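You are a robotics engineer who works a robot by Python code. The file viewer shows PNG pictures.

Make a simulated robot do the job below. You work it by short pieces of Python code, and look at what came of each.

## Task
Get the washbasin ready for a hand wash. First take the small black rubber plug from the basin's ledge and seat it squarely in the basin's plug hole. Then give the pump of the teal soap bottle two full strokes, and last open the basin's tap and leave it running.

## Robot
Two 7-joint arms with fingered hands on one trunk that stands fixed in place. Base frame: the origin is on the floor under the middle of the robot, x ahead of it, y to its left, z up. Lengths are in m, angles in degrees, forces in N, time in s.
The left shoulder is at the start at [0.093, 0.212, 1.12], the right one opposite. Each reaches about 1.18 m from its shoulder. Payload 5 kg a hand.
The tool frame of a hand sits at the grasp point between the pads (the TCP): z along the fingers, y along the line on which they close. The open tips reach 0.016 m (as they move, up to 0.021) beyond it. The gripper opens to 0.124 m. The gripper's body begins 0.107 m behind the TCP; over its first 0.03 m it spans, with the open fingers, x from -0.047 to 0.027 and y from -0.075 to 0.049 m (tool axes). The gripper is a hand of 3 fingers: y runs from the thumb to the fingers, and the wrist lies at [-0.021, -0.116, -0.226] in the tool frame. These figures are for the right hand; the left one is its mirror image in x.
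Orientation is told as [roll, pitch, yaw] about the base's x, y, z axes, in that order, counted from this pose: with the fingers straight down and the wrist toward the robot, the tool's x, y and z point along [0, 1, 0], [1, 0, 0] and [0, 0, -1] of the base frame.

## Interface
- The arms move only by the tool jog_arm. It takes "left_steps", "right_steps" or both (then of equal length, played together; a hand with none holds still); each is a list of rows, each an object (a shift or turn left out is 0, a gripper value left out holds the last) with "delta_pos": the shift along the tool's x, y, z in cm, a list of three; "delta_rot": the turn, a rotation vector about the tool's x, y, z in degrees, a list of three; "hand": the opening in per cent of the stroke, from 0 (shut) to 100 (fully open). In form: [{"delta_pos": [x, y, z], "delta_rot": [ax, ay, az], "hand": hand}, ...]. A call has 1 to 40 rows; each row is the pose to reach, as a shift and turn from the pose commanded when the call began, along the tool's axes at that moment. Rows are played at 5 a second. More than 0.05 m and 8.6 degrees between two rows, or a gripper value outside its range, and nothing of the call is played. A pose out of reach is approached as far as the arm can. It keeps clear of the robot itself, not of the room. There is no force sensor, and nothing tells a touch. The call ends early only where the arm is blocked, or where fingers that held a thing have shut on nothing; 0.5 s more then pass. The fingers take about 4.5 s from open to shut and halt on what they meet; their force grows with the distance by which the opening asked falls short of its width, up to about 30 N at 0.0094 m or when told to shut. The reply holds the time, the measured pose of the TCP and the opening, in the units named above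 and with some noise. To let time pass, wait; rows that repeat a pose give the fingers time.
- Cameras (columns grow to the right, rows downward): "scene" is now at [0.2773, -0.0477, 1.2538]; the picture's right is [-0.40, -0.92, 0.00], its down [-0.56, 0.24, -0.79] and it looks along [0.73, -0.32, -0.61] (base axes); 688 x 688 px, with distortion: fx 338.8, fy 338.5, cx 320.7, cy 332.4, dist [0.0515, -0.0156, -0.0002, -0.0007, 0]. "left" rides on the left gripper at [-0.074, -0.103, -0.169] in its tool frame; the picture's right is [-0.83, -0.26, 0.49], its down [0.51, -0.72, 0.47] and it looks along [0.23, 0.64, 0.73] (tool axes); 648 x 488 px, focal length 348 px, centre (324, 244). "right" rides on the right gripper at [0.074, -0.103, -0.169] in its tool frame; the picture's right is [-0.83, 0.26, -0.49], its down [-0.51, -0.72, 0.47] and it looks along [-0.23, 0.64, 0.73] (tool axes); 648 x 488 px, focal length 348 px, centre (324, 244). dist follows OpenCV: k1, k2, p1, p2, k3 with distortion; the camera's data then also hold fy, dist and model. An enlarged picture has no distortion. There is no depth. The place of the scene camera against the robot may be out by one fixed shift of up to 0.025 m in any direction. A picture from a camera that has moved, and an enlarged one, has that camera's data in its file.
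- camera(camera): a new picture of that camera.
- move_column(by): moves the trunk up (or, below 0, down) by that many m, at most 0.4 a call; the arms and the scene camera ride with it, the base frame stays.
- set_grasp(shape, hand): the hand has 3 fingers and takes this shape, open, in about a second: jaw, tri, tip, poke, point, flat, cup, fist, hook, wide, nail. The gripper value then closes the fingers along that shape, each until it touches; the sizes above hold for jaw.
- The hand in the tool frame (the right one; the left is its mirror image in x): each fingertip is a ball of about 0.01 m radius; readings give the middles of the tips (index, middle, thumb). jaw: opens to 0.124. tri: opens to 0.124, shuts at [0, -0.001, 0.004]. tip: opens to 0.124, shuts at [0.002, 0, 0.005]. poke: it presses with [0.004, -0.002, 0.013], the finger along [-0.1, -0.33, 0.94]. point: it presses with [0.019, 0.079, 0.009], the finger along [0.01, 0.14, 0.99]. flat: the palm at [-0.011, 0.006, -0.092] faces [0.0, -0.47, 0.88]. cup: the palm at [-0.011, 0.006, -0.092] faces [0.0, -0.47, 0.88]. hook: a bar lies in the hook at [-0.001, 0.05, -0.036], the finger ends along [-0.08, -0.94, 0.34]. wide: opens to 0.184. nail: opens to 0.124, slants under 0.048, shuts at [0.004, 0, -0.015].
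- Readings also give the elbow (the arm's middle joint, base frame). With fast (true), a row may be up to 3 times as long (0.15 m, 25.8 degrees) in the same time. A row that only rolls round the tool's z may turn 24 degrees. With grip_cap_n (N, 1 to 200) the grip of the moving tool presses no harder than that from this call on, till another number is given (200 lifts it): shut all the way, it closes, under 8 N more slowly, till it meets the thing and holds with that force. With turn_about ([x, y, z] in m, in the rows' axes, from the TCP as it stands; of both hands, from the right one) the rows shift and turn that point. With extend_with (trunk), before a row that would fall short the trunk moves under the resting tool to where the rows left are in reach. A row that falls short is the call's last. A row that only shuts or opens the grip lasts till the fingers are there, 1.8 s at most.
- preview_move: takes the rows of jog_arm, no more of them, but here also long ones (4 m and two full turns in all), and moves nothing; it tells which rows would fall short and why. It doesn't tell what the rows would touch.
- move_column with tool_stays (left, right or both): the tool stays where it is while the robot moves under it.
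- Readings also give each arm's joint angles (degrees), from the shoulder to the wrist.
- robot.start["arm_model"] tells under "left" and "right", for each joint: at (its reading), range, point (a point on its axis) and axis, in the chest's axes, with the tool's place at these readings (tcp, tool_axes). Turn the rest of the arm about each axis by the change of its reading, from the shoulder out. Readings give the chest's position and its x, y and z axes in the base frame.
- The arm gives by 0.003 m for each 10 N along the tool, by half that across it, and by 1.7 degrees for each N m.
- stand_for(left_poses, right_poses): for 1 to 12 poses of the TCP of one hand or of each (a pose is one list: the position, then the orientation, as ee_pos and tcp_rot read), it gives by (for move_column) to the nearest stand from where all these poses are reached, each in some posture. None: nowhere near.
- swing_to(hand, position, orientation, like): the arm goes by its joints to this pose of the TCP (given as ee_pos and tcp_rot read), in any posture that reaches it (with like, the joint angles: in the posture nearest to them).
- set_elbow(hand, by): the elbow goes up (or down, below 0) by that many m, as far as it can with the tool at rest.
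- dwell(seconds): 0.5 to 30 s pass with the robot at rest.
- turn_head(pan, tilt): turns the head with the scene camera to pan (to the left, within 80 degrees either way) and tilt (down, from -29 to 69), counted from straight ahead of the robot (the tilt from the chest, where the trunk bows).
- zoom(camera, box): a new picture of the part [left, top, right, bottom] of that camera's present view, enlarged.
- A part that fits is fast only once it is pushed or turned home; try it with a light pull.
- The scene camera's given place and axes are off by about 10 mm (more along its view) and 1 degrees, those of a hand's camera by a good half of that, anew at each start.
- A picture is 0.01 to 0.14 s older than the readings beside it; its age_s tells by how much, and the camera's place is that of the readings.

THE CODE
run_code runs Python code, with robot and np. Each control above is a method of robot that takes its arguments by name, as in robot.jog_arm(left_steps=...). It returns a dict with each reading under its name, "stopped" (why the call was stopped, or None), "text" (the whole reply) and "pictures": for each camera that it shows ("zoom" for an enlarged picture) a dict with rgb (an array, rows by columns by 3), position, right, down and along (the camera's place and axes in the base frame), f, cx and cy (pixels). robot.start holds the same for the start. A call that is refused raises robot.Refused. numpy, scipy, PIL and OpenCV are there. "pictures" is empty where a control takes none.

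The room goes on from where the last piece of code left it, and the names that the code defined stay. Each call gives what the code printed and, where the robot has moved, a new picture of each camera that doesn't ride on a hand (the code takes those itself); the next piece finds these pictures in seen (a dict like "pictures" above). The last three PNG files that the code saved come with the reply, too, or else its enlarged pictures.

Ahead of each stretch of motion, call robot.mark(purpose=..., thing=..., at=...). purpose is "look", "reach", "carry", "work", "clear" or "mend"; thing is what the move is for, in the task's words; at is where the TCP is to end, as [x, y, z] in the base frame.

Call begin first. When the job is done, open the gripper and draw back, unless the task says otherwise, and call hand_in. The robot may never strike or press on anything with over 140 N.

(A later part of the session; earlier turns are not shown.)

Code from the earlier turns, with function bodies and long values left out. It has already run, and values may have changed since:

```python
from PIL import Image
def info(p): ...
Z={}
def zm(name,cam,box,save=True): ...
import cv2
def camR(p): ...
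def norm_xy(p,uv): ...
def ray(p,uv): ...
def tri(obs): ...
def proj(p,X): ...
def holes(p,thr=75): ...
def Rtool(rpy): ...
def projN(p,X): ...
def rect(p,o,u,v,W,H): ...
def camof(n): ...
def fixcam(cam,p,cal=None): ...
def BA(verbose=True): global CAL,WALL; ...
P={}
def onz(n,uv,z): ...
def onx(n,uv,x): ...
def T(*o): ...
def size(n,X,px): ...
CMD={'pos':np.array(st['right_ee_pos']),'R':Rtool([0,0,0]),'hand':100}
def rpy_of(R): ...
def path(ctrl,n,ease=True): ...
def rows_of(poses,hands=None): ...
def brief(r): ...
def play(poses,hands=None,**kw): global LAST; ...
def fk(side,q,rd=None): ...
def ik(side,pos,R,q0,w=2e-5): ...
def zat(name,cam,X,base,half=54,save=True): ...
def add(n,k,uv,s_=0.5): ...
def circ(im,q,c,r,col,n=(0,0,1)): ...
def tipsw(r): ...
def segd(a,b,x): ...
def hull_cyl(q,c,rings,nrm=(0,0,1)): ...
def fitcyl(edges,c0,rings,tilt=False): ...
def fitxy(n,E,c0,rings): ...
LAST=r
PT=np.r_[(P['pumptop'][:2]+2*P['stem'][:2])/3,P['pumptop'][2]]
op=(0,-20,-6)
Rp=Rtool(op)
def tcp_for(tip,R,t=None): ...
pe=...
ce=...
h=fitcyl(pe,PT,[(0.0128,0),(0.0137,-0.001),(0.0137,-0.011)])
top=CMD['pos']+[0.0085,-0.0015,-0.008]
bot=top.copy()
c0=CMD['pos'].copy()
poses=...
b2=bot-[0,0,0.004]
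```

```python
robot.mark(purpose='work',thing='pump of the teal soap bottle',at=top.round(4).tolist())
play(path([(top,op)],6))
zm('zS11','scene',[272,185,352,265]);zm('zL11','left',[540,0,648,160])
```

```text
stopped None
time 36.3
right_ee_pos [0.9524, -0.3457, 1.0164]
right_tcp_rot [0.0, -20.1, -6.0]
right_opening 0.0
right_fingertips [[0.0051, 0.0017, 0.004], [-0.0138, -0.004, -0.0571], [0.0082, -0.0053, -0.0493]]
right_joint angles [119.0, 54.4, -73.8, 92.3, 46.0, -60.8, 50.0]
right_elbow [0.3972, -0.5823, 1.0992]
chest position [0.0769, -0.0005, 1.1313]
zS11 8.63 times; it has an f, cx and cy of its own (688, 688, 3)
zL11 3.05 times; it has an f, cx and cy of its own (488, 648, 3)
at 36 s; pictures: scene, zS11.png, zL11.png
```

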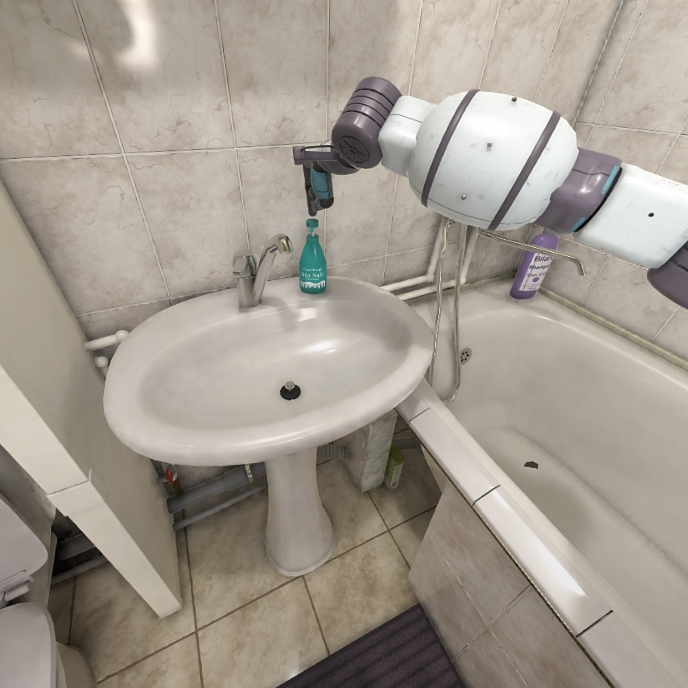

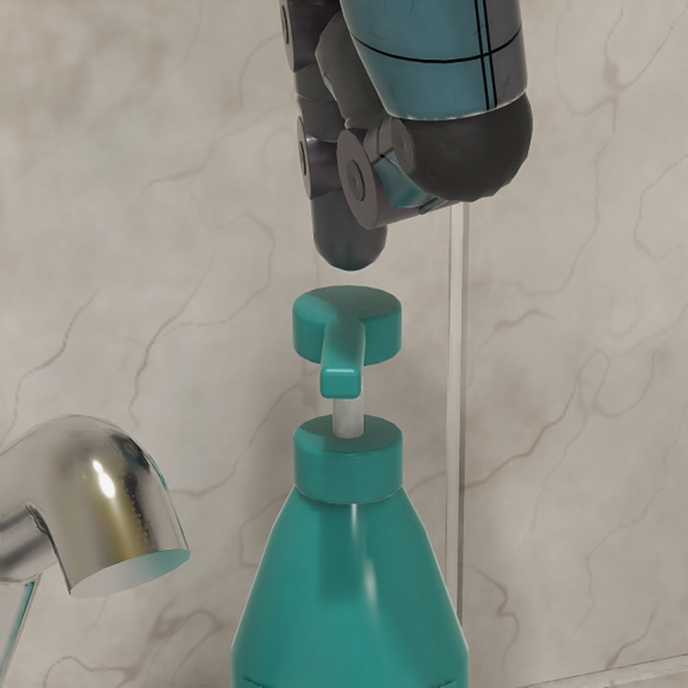

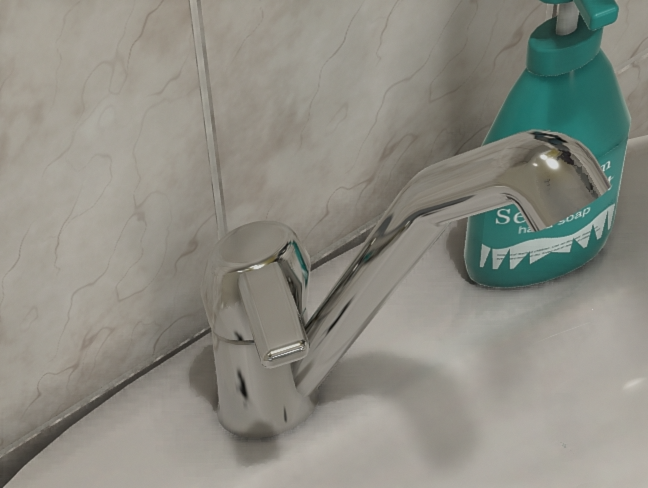

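```python
b3=bot-[0,0,0.001]
robot.mark(purpose='work',thing='pump of the teal soap bottle',at=b3.round(4).tolist())
play(path([(b3,op)],7))
zm('zL12','left',[560,0,648,100],False)
Image.fromarray(np.hstack([cv2.resize(Z[n]['rgb'][0:150,430:620],None,fx=2,fy=2,interpolation=cv2.INTER_CUBIC) for n in ['zLb','zL10','zL12']])).save('cmp.png')
```

```text
stopped None
time 38.0
right_ee_pos [0.9528, -0.3472, 0.9899]
right_tcp_rot [0.3, -20.5, -6.0]
right_opening 0.0
right_fingertips [[0.0046, 0.0023, 0.0042], [-0.0138, -0.004, -0.0571], [0.0078, -0.0039, -0.0505]]
right_joint angles [117.4, 54.9, -75.1, 92.9, 43.8, -58.5, 52.4]
right_elbow [0.3946, -0.582, 1.0933]
chest position [0.0744, -0.0001, 1.1316]
zL12 4.88 times; it has an f, cx and cy of its own (488, 648, 3)
at 39 s; pictures: scene, cmp.png
```

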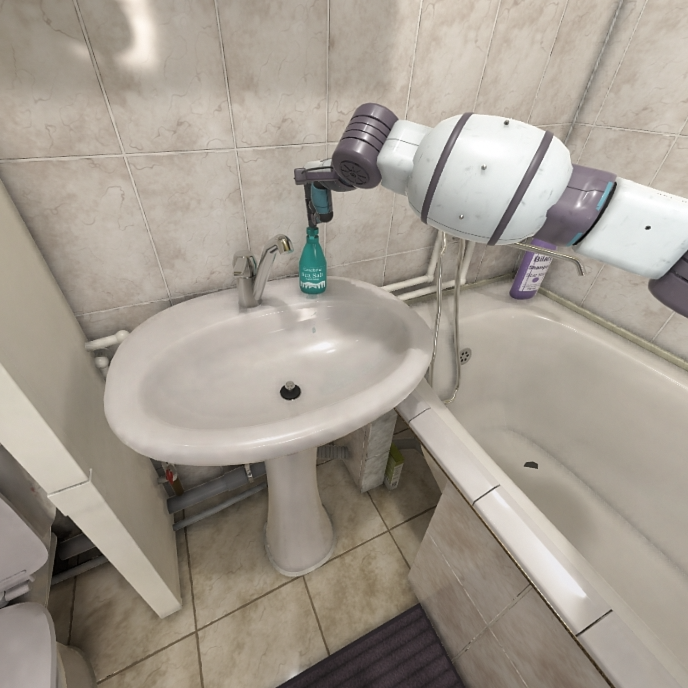

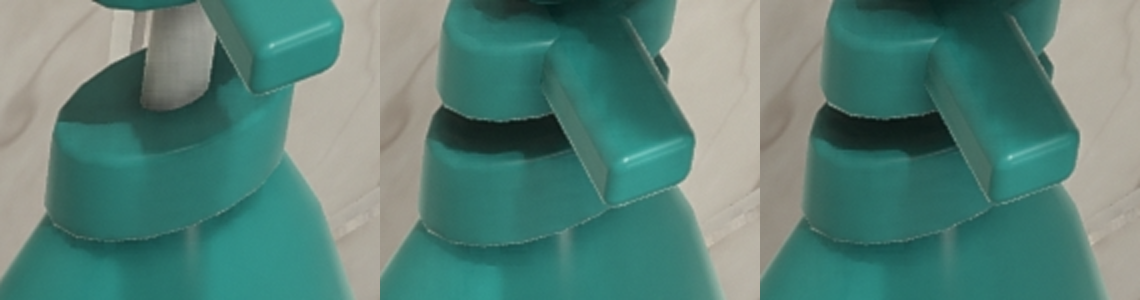

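```python
endp=np.array([0.885,-0.315,1.085]);oe=(0,-26,-8)
robot.mark(purpose='clear',thing='pump of the teal soap bottle',at=endp.tolist())
poses=path([((top[0],top[1],1.01),op),((top[0],top[1],1.065),op),(endp,oe)],10)
print(np.array([p for p,_ in poses]))
play(poses)
Z['R13']=robot.camera(camera='right')['pictures']['right'];Image.fromarray(Z['R13']['rgb']).save('R13.png')
zm('zS13','scene',[200,210,400,410])
p2=np.array([0.9431,-0.0964,0.8911]);R2_=Rtool([0.1,0,-6.1])
for nm,ob in [('IP',[('R2',(319,377)),('zL2',(252,324)),('zS2',(228,345))]),('MCP',[('R2',(390,388)),('zL2',(268,245)),('zS2',(232,235))])]:
    X,e=T(*ob);print(nm,R2_.T@(X-p2),e)
```

```text
[[ 0.953  -0.3468  0.9878]
 [ 0.953  -0.3468  1.0015]
 [ 0.953  -0.3468  1.0204]
 [ 0.9528 -0.3467  1.0401]
 [ 0.9442 -0.3427  1.0563]
 [ 0.9303 -0.3362  1.0668]
 [ 0.9151 -0.3291  1.0744]
 [ 0.9002 -0.3221  1.0801]
 [ 0.8891 -0.3169  1.0838]
 [ 0.885  -0.315   1.085 ]]

stopped None
time 41.6
right_ee_pos [0.8846, -0.3151, 1.0868]
right_tcp_rot [0.0, -25.9, -7.9]
right_opening 0.0
right_fingertips [[0.0049, 0.0005, 0.0037], [-0.0138, -0.004, -0.0571], [0.0085, -0.0052, -0.0504]]
right_joint angles [122.0, 58.6, -72.4, 106.6, 40.9, -69.0, 59.2]
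right_elbow [0.3729, -0.6022, 1.1176]
chest position [0.0761, 0.0, 1.1329]
zS13 3.46 times; it has an f, cx and cy of its own (688, 688, 3)
IP [ 0.011  -0.043  -0.0208] [0.0002 0.0002 0.0004]
MCP [ 0.0017 -0.0512 -0.0648] [0.0013 0.0012 0.0001]
at 42 s; pictures: scene, R13.png, zS13.png
```

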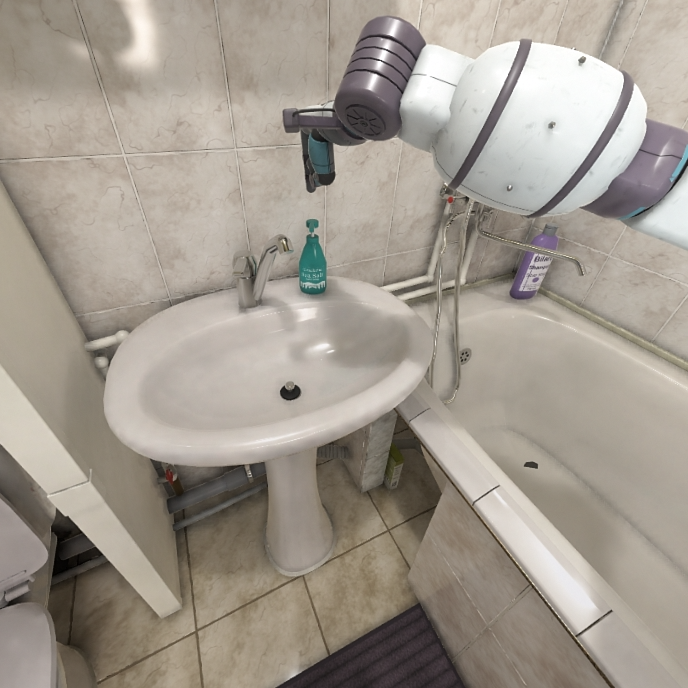

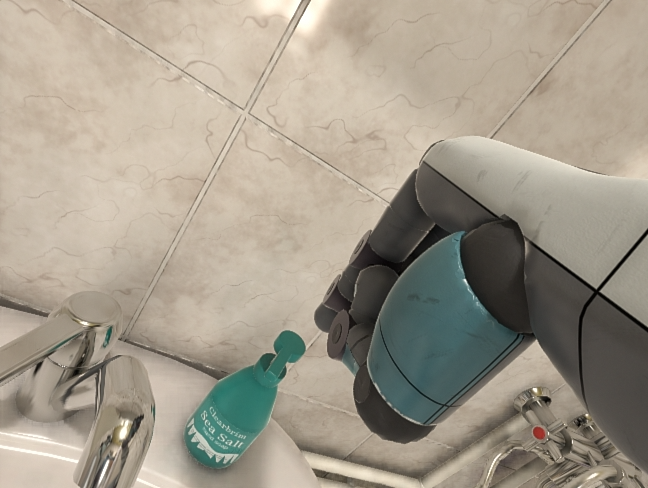

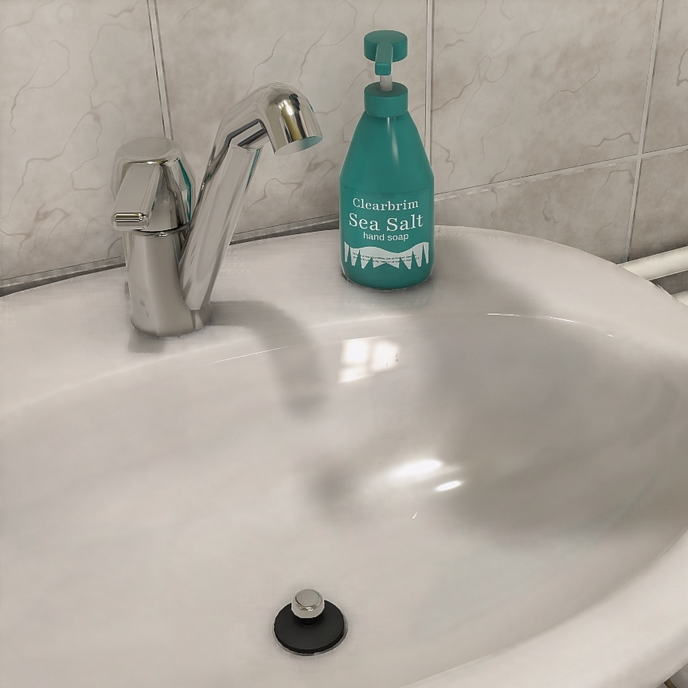

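```python
LT=P['levertip'].copy();u=np.r_[(P['captop']-LT)[:2],0];u/=np.linalg.norm(u);print(LT,u)
ol=(0,-55,-18);Rl=Rtool(ol);thT=np.array([0.0003,-0.0305,0.003])
thumb_in=LT+0.014*u;thumb_in[2]=0.919
preL=tcp_for(thumb_in-0.04*u,Rl,thT);inL=tcp_for(thumb_in,Rl,thT);print(preL,inL)
poses=path([((0.85,-0.25,1.115),(0,-32,-10)),((0.80,-0.115,1.09),(0,-46,-15)),(preL-0.03*u+[0,0.003,0.02],ol),(preL,ol)],18)
hands=list(np.linspace(100,34,15)[1:])+[34]*4
obst=[(np.array([0.8376,-0.2334,1.008]),np.array([0.884,-0.223,0.983]),0.017),(np.array([0.8376,-0.2334,1.008]),P['spout'],0.017),(np.array([0.884,-0.223,0.983]),np.array([0.94,-0.195,0.85]),0.016),(LT+0.008*u,LT+0.07*u,0.009)]
def handpts(h):
    g=0.01+0.062*h/100
    return [((0,-g,0.003),0.011),((0,-0.043-(g-0.031)*0.85,-0.021),0.015),((0,-0.051-(g-0.031)*0.4,-0.065),0.018),((0,-0.055,-0.1),0.024),((0.009,g,0.005),0.01),((-0.016,g,0.005),0.01),((-0.02,0.04,-0.1),0.025),((-0.015,-0.04,-0.13),0.035),((-0.021,-0.083,-0.18),0.045),((-0.021,-0.116,-0.226),0.05)]
qq=np.array(LAST['right_joint angles'])
for (p,R),h in zip(poses,[100,100]+hands):
    qq,e=ik('right',p,R,qq);J=fk('right',qq)[2]
    d=[min(segd(a,b,p+R@np.array(t))[0]-r1-r2 for a,b,r2 in obst) for t,r1 in handpts(h)]
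    print(p,round(min(d),3),int(np.argmin(d)),J[3],J[5],qq.round(0))
print(robot.preview_move(right_steps=rows_of(poses+[(inL,Rl),(inL+[0.015,-0.006,0.045],Rl)]))['text'])
```

```text
[ 0.8856 -0.1547  0.9395] [ 0.9267 -0.3758  0.    ]
[ 0.8758 -0.1499  0.9457] [ 0.9128 -0.1649  0.9457]
[ 0.8833 -0.3119  1.0864] 0.056 0 [ 0.3719 -0.6018  1.1202] [ 0.6787 -0.3043  1.2374] [122.  59. -72. 107.  40. -69.  60.]
[ 0.8786 -0.3028  1.0902] 0.051 0 [ 0.3741 -0.6003  1.1206] [ 0.6718 -0.2939  1.2382] [122.  58. -72. 109.  39. -71.  61.]
[ 0.8711 -0.2883  1.0955] 0.046 0 [ 0.3781 -0.5974  1.121 ] [ 0.661  -0.2772  1.2385] [122.  58. -72. 111.  37. -72.  64.]
[ 0.8618 -0.2693  1.1008] 0.042 0 [ 0.3846 -0.5925  1.121 ] [ 0.6474 -0.2552  1.2371] [122.  57. -72. 113.  34. -75.  66.]
[ 0.8516 -0.2474  1.1046] 0.043 0 [ 0.3936 -0.5853  1.1201] [ 0.6326 -0.2296  1.2329] [122.  55. -73. 116.  31. -78.  70.]
[ 0.8415 -0.2242  1.1062] 0.049 0 [ 0.4049 -0.576   1.1183] [ 0.6179 -0.2025  1.2255] [122.  54. -73. 118.  27. -81.  73.]
[ 0.832  -0.201   1.1051] 0.06 0 [ 0.4178 -0.5644  1.1154] [ 0.6042 -0.175   1.2152] [122.  51. -74. 120.  23. -85.  75.]
[ 0.8233 -0.1778  1.1015] 0.073 0 [ 0.4319 -0.5508  1.1113] [ 0.5915 -0.1475  1.202 ] [121.  49. -75. 122.  19. -89.  78.]
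[ 0.8161 -0.1556  1.0942] 0.086 0 [ 0.4464 -0.5354  1.1051] [ 0.5807 -0.1206  1.184 ] [120.  47. -77. 123.  14. -92.  80.]
[ 0.8124 -0.1369  1.0805] 0.096 0 [ 0.4592 -0.5201  1.0952] [ 0.5736 -0.0967  1.1585] [119.  44. -79. 124.   8. -95.  82.]
[ 0.8142 -0.1259  1.0597] 0.09 5 [ 0.4672 -0.5088  1.0817] [ 0.5727 -0.0808  1.1259] [118.  43. -82. 124.   3. -97.  85.]
[ 0.8212 -0.1243  1.0354] 0.076 5 [ 0.4691 -0.5042  1.0675] [ 0.578  -0.0754  1.092 ] [116.  42. -84. 123.  -3. -97.  87.]
[ 0.8309 -0.1283  1.0111] 0.06 5 [ 0.4678 -0.5032  1.0544] [ 0.5867 -0.0764  1.0601] [114.  42. -86. 121.  -7. -96.  89.]
[ 0.8419 -0.1333  0.9882] 0.047 5 [ 0.4663 -0.5021  1.0428] [ 0.597  -0.079   1.0308] [112.  42. -88. 119. -11. -95.  91.]
[ 0.8537 -0.1389  0.9691] 0.037 5 [ 0.4651 -0.5011  1.0337] [ 0.6084 -0.0828  1.007 ] [111.  41. -89. 117. -14. -93.  92.]
[ 0.8647 -0.1443  0.9555] 0.022 5 [ 0.4641 -0.5006  1.028 ] [ 0.6193 -0.0872  0.9909] [110.  41. -90. 115. -15. -92.  94.]
[ 0.8728 -0.1484  0.948 ] 0.014 4 [ 0.4635 -0.5005  1.0253] [ 0.6273 -0.091   0.9826] [110.  41. -90. 113. -16. -91.  94.]
[ 0.8758 -0.1499  0.9457] 0.012 4 [ 0.4633 -0.5005  1.0247] [ 0.6303 -0.0925  0.9802] [110.  41. -90. 113. -16. -90.  95.]
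every row is in reach
right fingertips at the last pose, as now bent (base frame): [[0.933, -0.167, 0.989], [0.877, -0.168, 1.02], [0.889, -0.15, 1.015]]
at 42 s; pictures: scene
```

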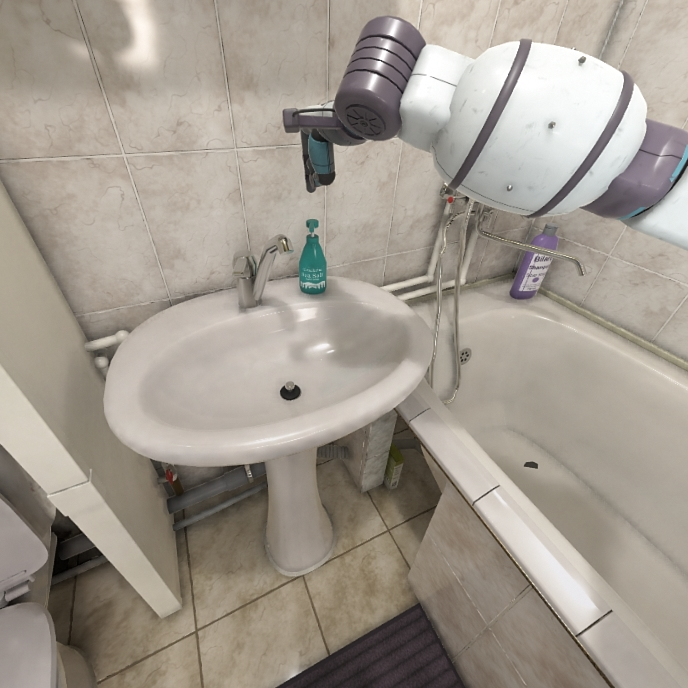

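```python
robot.mark(purpose='reach',thing="basin's tap",at=inL.round(4).tolist())
r=robot.set_grasp(shape='jaw',hand='right');LAST=r;brief(r)
play(poses,hands)
print(tipsw(LAST))
Z['R14']=robot.camera(camera='right')['pictures']['right'];Image.fromarray(Z['R14']['rgb']).save('R14.png')
zat('zR14','right',LT,Z['R14'],120);zm('zL14','left',[460,40,620,160])
```

```text
stopped None
time 43.2
right_ee_pos [0.8844, -0.3159, 1.0856]
right_tcp_rot [0.0, -25.9, -8.0]
right_opening 0.1156
right_fingertips [[0.0087, 0.0666, 0.0052], [-0.0156, 0.067, 0.0046], [0.0, -0.0688, 0.0032]]
right_joint angles [122.0, 58.6, -72.4, 106.6, 41.0, -69.0, 59.1]
right_elbow [0.3729, -0.6022, 1.1176]
chest position [0.0762, 0.0, 1.1329]

stopped None
time 47.6
right_ee_pos [0.8752, -0.1497, 0.9459]
right_tcp_rot [-0.3, -54.7, -17.7]
right_opening 0.0636
right_fingertips [[0.0082, 0.0652, 0.0064], [-0.0147, 0.0288, 0.0046], [0.0002, -0.0301, 0.0032]]
right_joint angles [110.7, 41.3, -90.6, 113.2, -15.1, -90.7, 94.6]
right_elbow [0.4629, -0.4988, 1.0259]
chest position [0.0765, -0.0007, 1.1304]
[array([ 0.9186, -0.155 ,  0.9954]), array([ 0.8901, -0.1699,  0.9668]), array([ 0.8612, -0.145 ,  0.9195])]
zR14 2.70 times; it has an f, cx and cy of its own (488, 648, 3)
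zL14 4.05 times; it has an f, cx and cy of its own (488, 648, 3)
at 49 s; pictures: scene, R14.png, zR14.png, zL14.png
```

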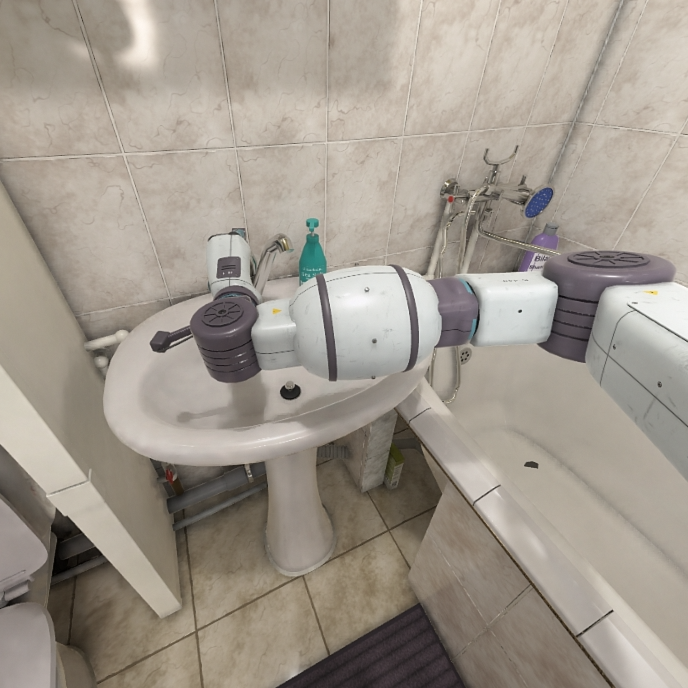

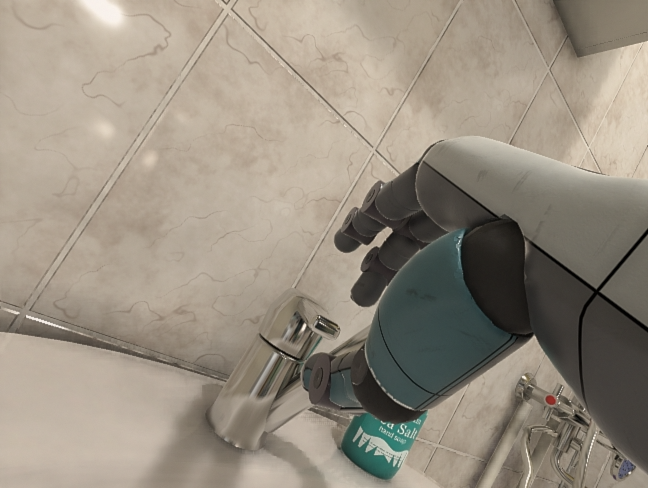

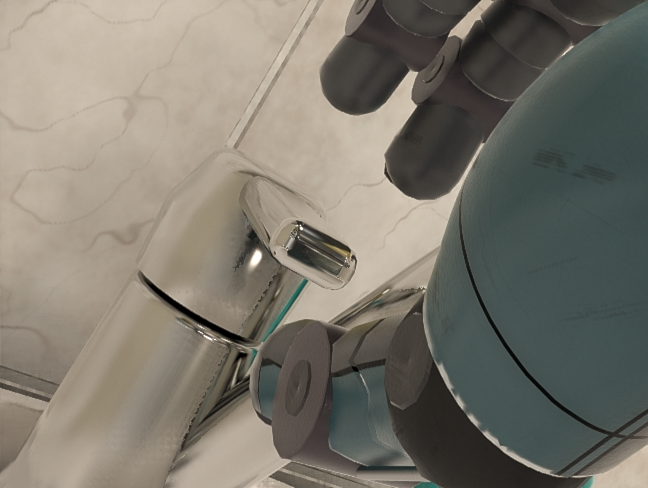

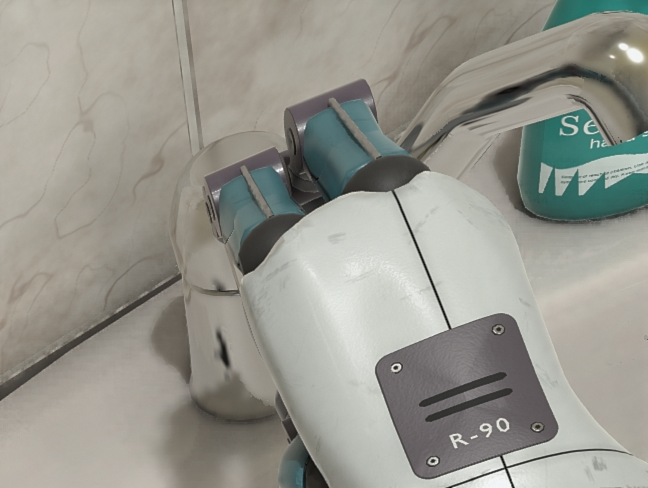

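```python
uv=proj(fixcam('right',Z['zR14']),LT);print(uv)
if np.linalg.norm(uv-[315,254])<14:
    robot.mark(purpose='reach',thing="basin's tap",at=inL.round(4).tolist())
    play(path([(inL,ol)],5))
    up1=inL+0.008*u+[0,0,0.028]
    robot.mark(purpose='work',thing="basin's tap",at=up1.round(4).tolist())
    play(path([(inL+0.001*u+[0,0,0.012],ol),(up1,ol)],7))
    print(CMD['pos'],tipsw(LAST))
    Z['R15']=robot.camera(camera='right')['pictures']['right'];Image.fromarray(Z['R15']['rgb']).save('R15.png')
    zat('zR15','right',LT,Z['R14'],120);Z['L15']=robot.camera(camera='left')['pictures']['left'];Image.fromarray(Z['L15']['rgb']).save('L15.png')
```

```text
[325.6927 244.9809]

stopped None
time 49.9
right_ee_pos [0.9114, -0.1644, 0.9449]
right_tcp_rot [-0.3, -54.7, -17.7]
right_opening 0.0418
right_fingertips [[0.0079, 0.0298, 0.005], [-0.0162, 0.0316, 0.0041], [0.0003, -0.032, 0.0029]]
right_joint angles [111.1, 41.0, -90.2, 107.9, -14.6, -85.6, 95.4]
right_elbow [0.4673, -0.5018, 1.0294]
chest position [0.0766, -0.0007, 1.1303]

stopped None
time 51.8
right_ee_pos [0.9201, -0.1673, 0.973]
right_tcp_rot [-0.3, -54.8, -17.7]
right_opening 0.041
right_fingertips [[0.0079, 0.0298, 0.005], [-0.0162, 0.0316, 0.0041], [-0.0002, -0.0324, 0.0033]]
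right_joint angles [112.9, 41.2, -88.9, 107.6, -12.5, -84.7, 93.6]
right_elbow [0.4638, -0.5005, 1.0446]
chest position [0.0754, 0.0002, 1.1313]
[ 0.9202 -0.1679  0.9737] [array([ 0.9428, -0.1663,  0.9944]), array([ 0.9356, -0.1893,  0.9965]), array([ 0.9048, -0.1626,  0.9446])]
zR15 2.70 times; it has an f, cx and cy of its own (488, 648, 3)
at 52 s; pictures: scene, R15.png, zR15.png, L15.png
```

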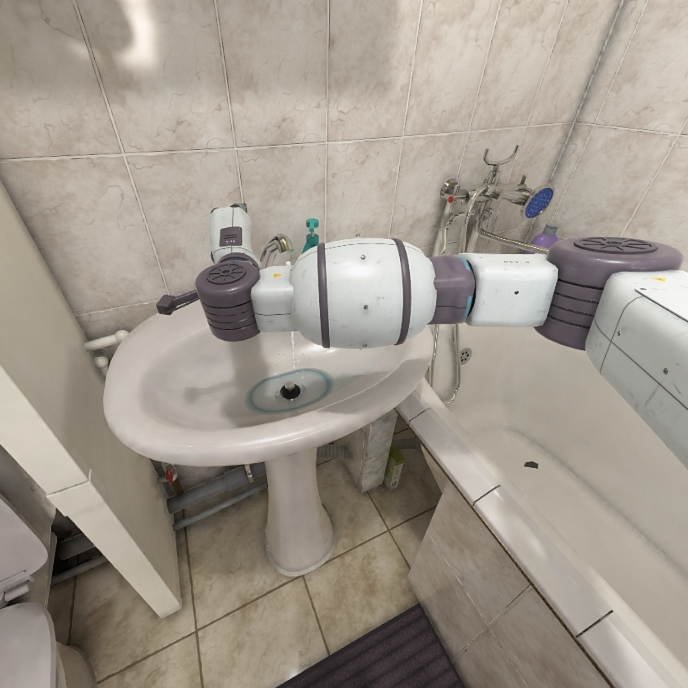

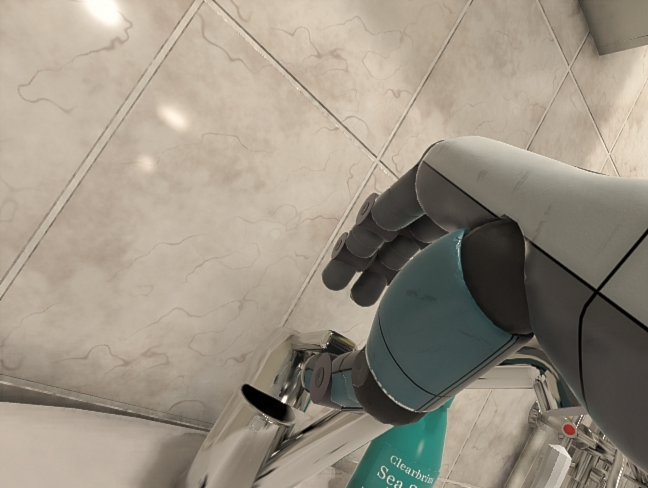

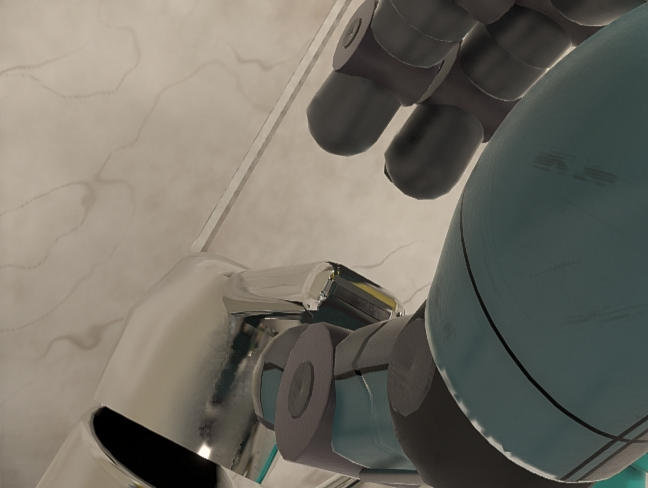

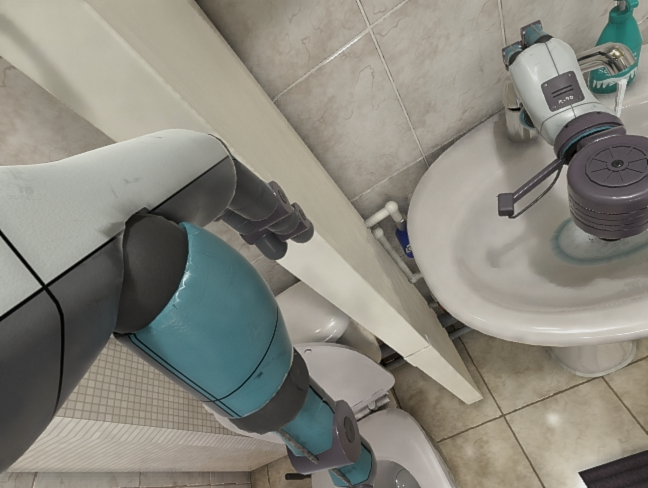

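```python
up2=up1+0.004*u+[0,0,0.007]
robot.mark(purpose='work',thing="basin's tap",at=up2.round(4).tolist())
play(path([(up2,ol)],3))
print(CMD['pos'],tipsw(LAST))
endp=np.array([0.765,-0.105,1.06])
poses=path([(up2-0.08*u+[0,0,0.0],ol),(endp,(0,-42,-12))],14)
hands=list(np.linspace(34,100,15)[1:])
robot.mark(purpose='clear',thing="basin's tap",at=endp.tolist())
play(poses,hands)
Z['R16']=robot.camera(camera='right')['pictures']['right'];Image.fromarray(Z['R16']['rgb']).save('R16.png')
Z['L16']=robot.camera(camera='left')['pictures']['left'];Image.fromarray(Z['L16']['rgb']).save('L16.png')
zm('zS16','scene',[225,310,355,440])
```

```text
stopped None
time 53.0
right_ee_pos [0.9252, -0.1694, 0.9791]
right_tcp_rot [-0.4, -54.7, -17.7]
right_opening 0.0426
right_fingertips [[0.0079, 0.0298, 0.005], [-0.0162, 0.0316, 0.0041], [0.0002, -0.0324, 0.0028]]
right_joint angles [113.2, 41.2, -88.4, 107.2, -11.9, -84.2, 93.1]
right_elbow [0.4704, -0.5019, 1.0467]
chest position [0.0753, 0.0002, 1.1314]
[ 0.9239 -0.1694  0.9807] [array([ 0.9479, -0.1684,  1.0005]), array([ 0.9408, -0.1914,  1.0026]), array([ 0.9096, -0.1642,  0.951 ])]

stopped None
time 56.3
right_ee_pos [0.7659, -0.1049, 1.0599]
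right_tcp_rot [0.1, -42.2, -12.1]
right_opening 0.1047
right_fingertips [[0.0087, 0.0623, 0.0051], [-0.0162, 0.0616, 0.0057], [-0.0007, -0.0635, 0.0038]]
right_joint angles [118.9, 42.8, -79.5, 129.6, 10.9, -99.8, 83.9]
right_elbow [0.4667, -0.5132, 1.0877]
chest position [0.077, -0.0009, 1.13]
zS16 5.31 times; it has an f, cx and cy of its own (688, 688, 3)
at 58 s; pictures: scene, R16.png, L16.png, zS16.png
```

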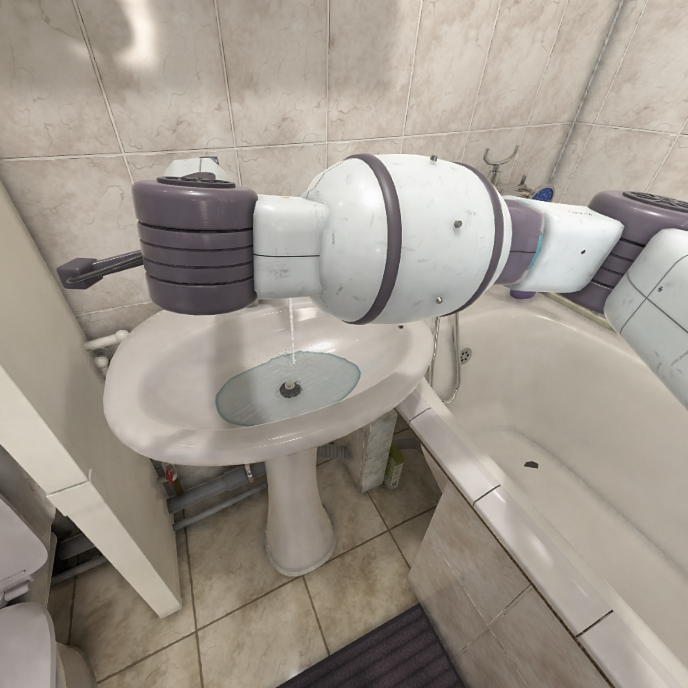

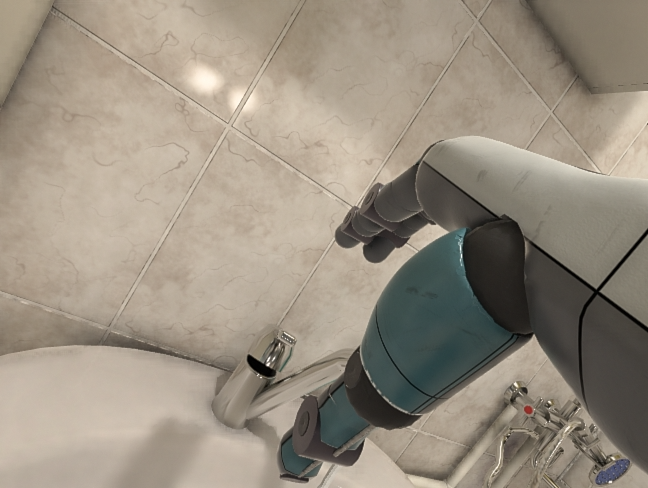

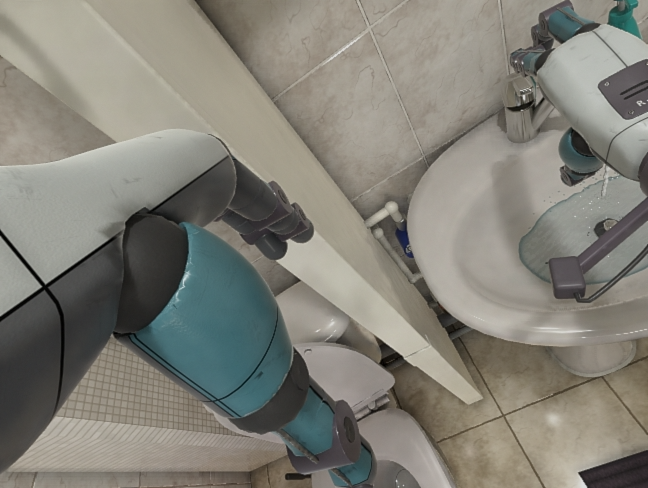

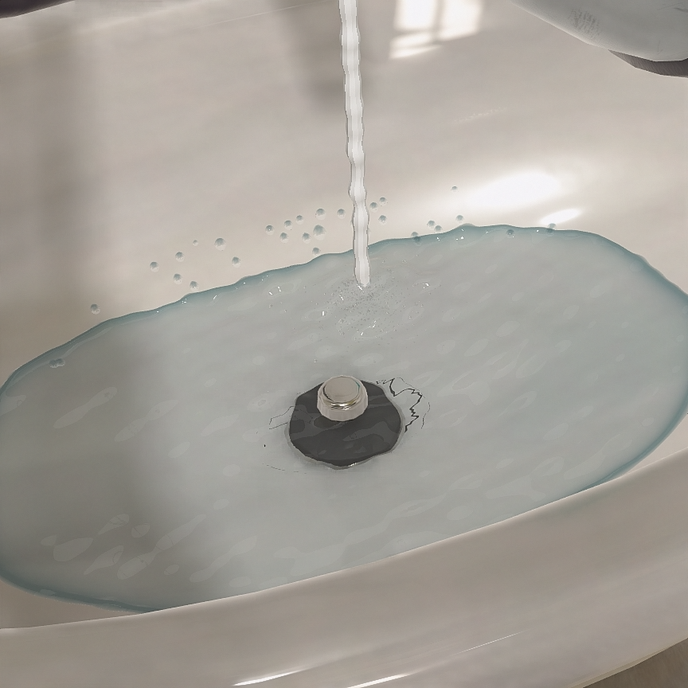

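Request:
hand_in()

```text
Handed in.
```

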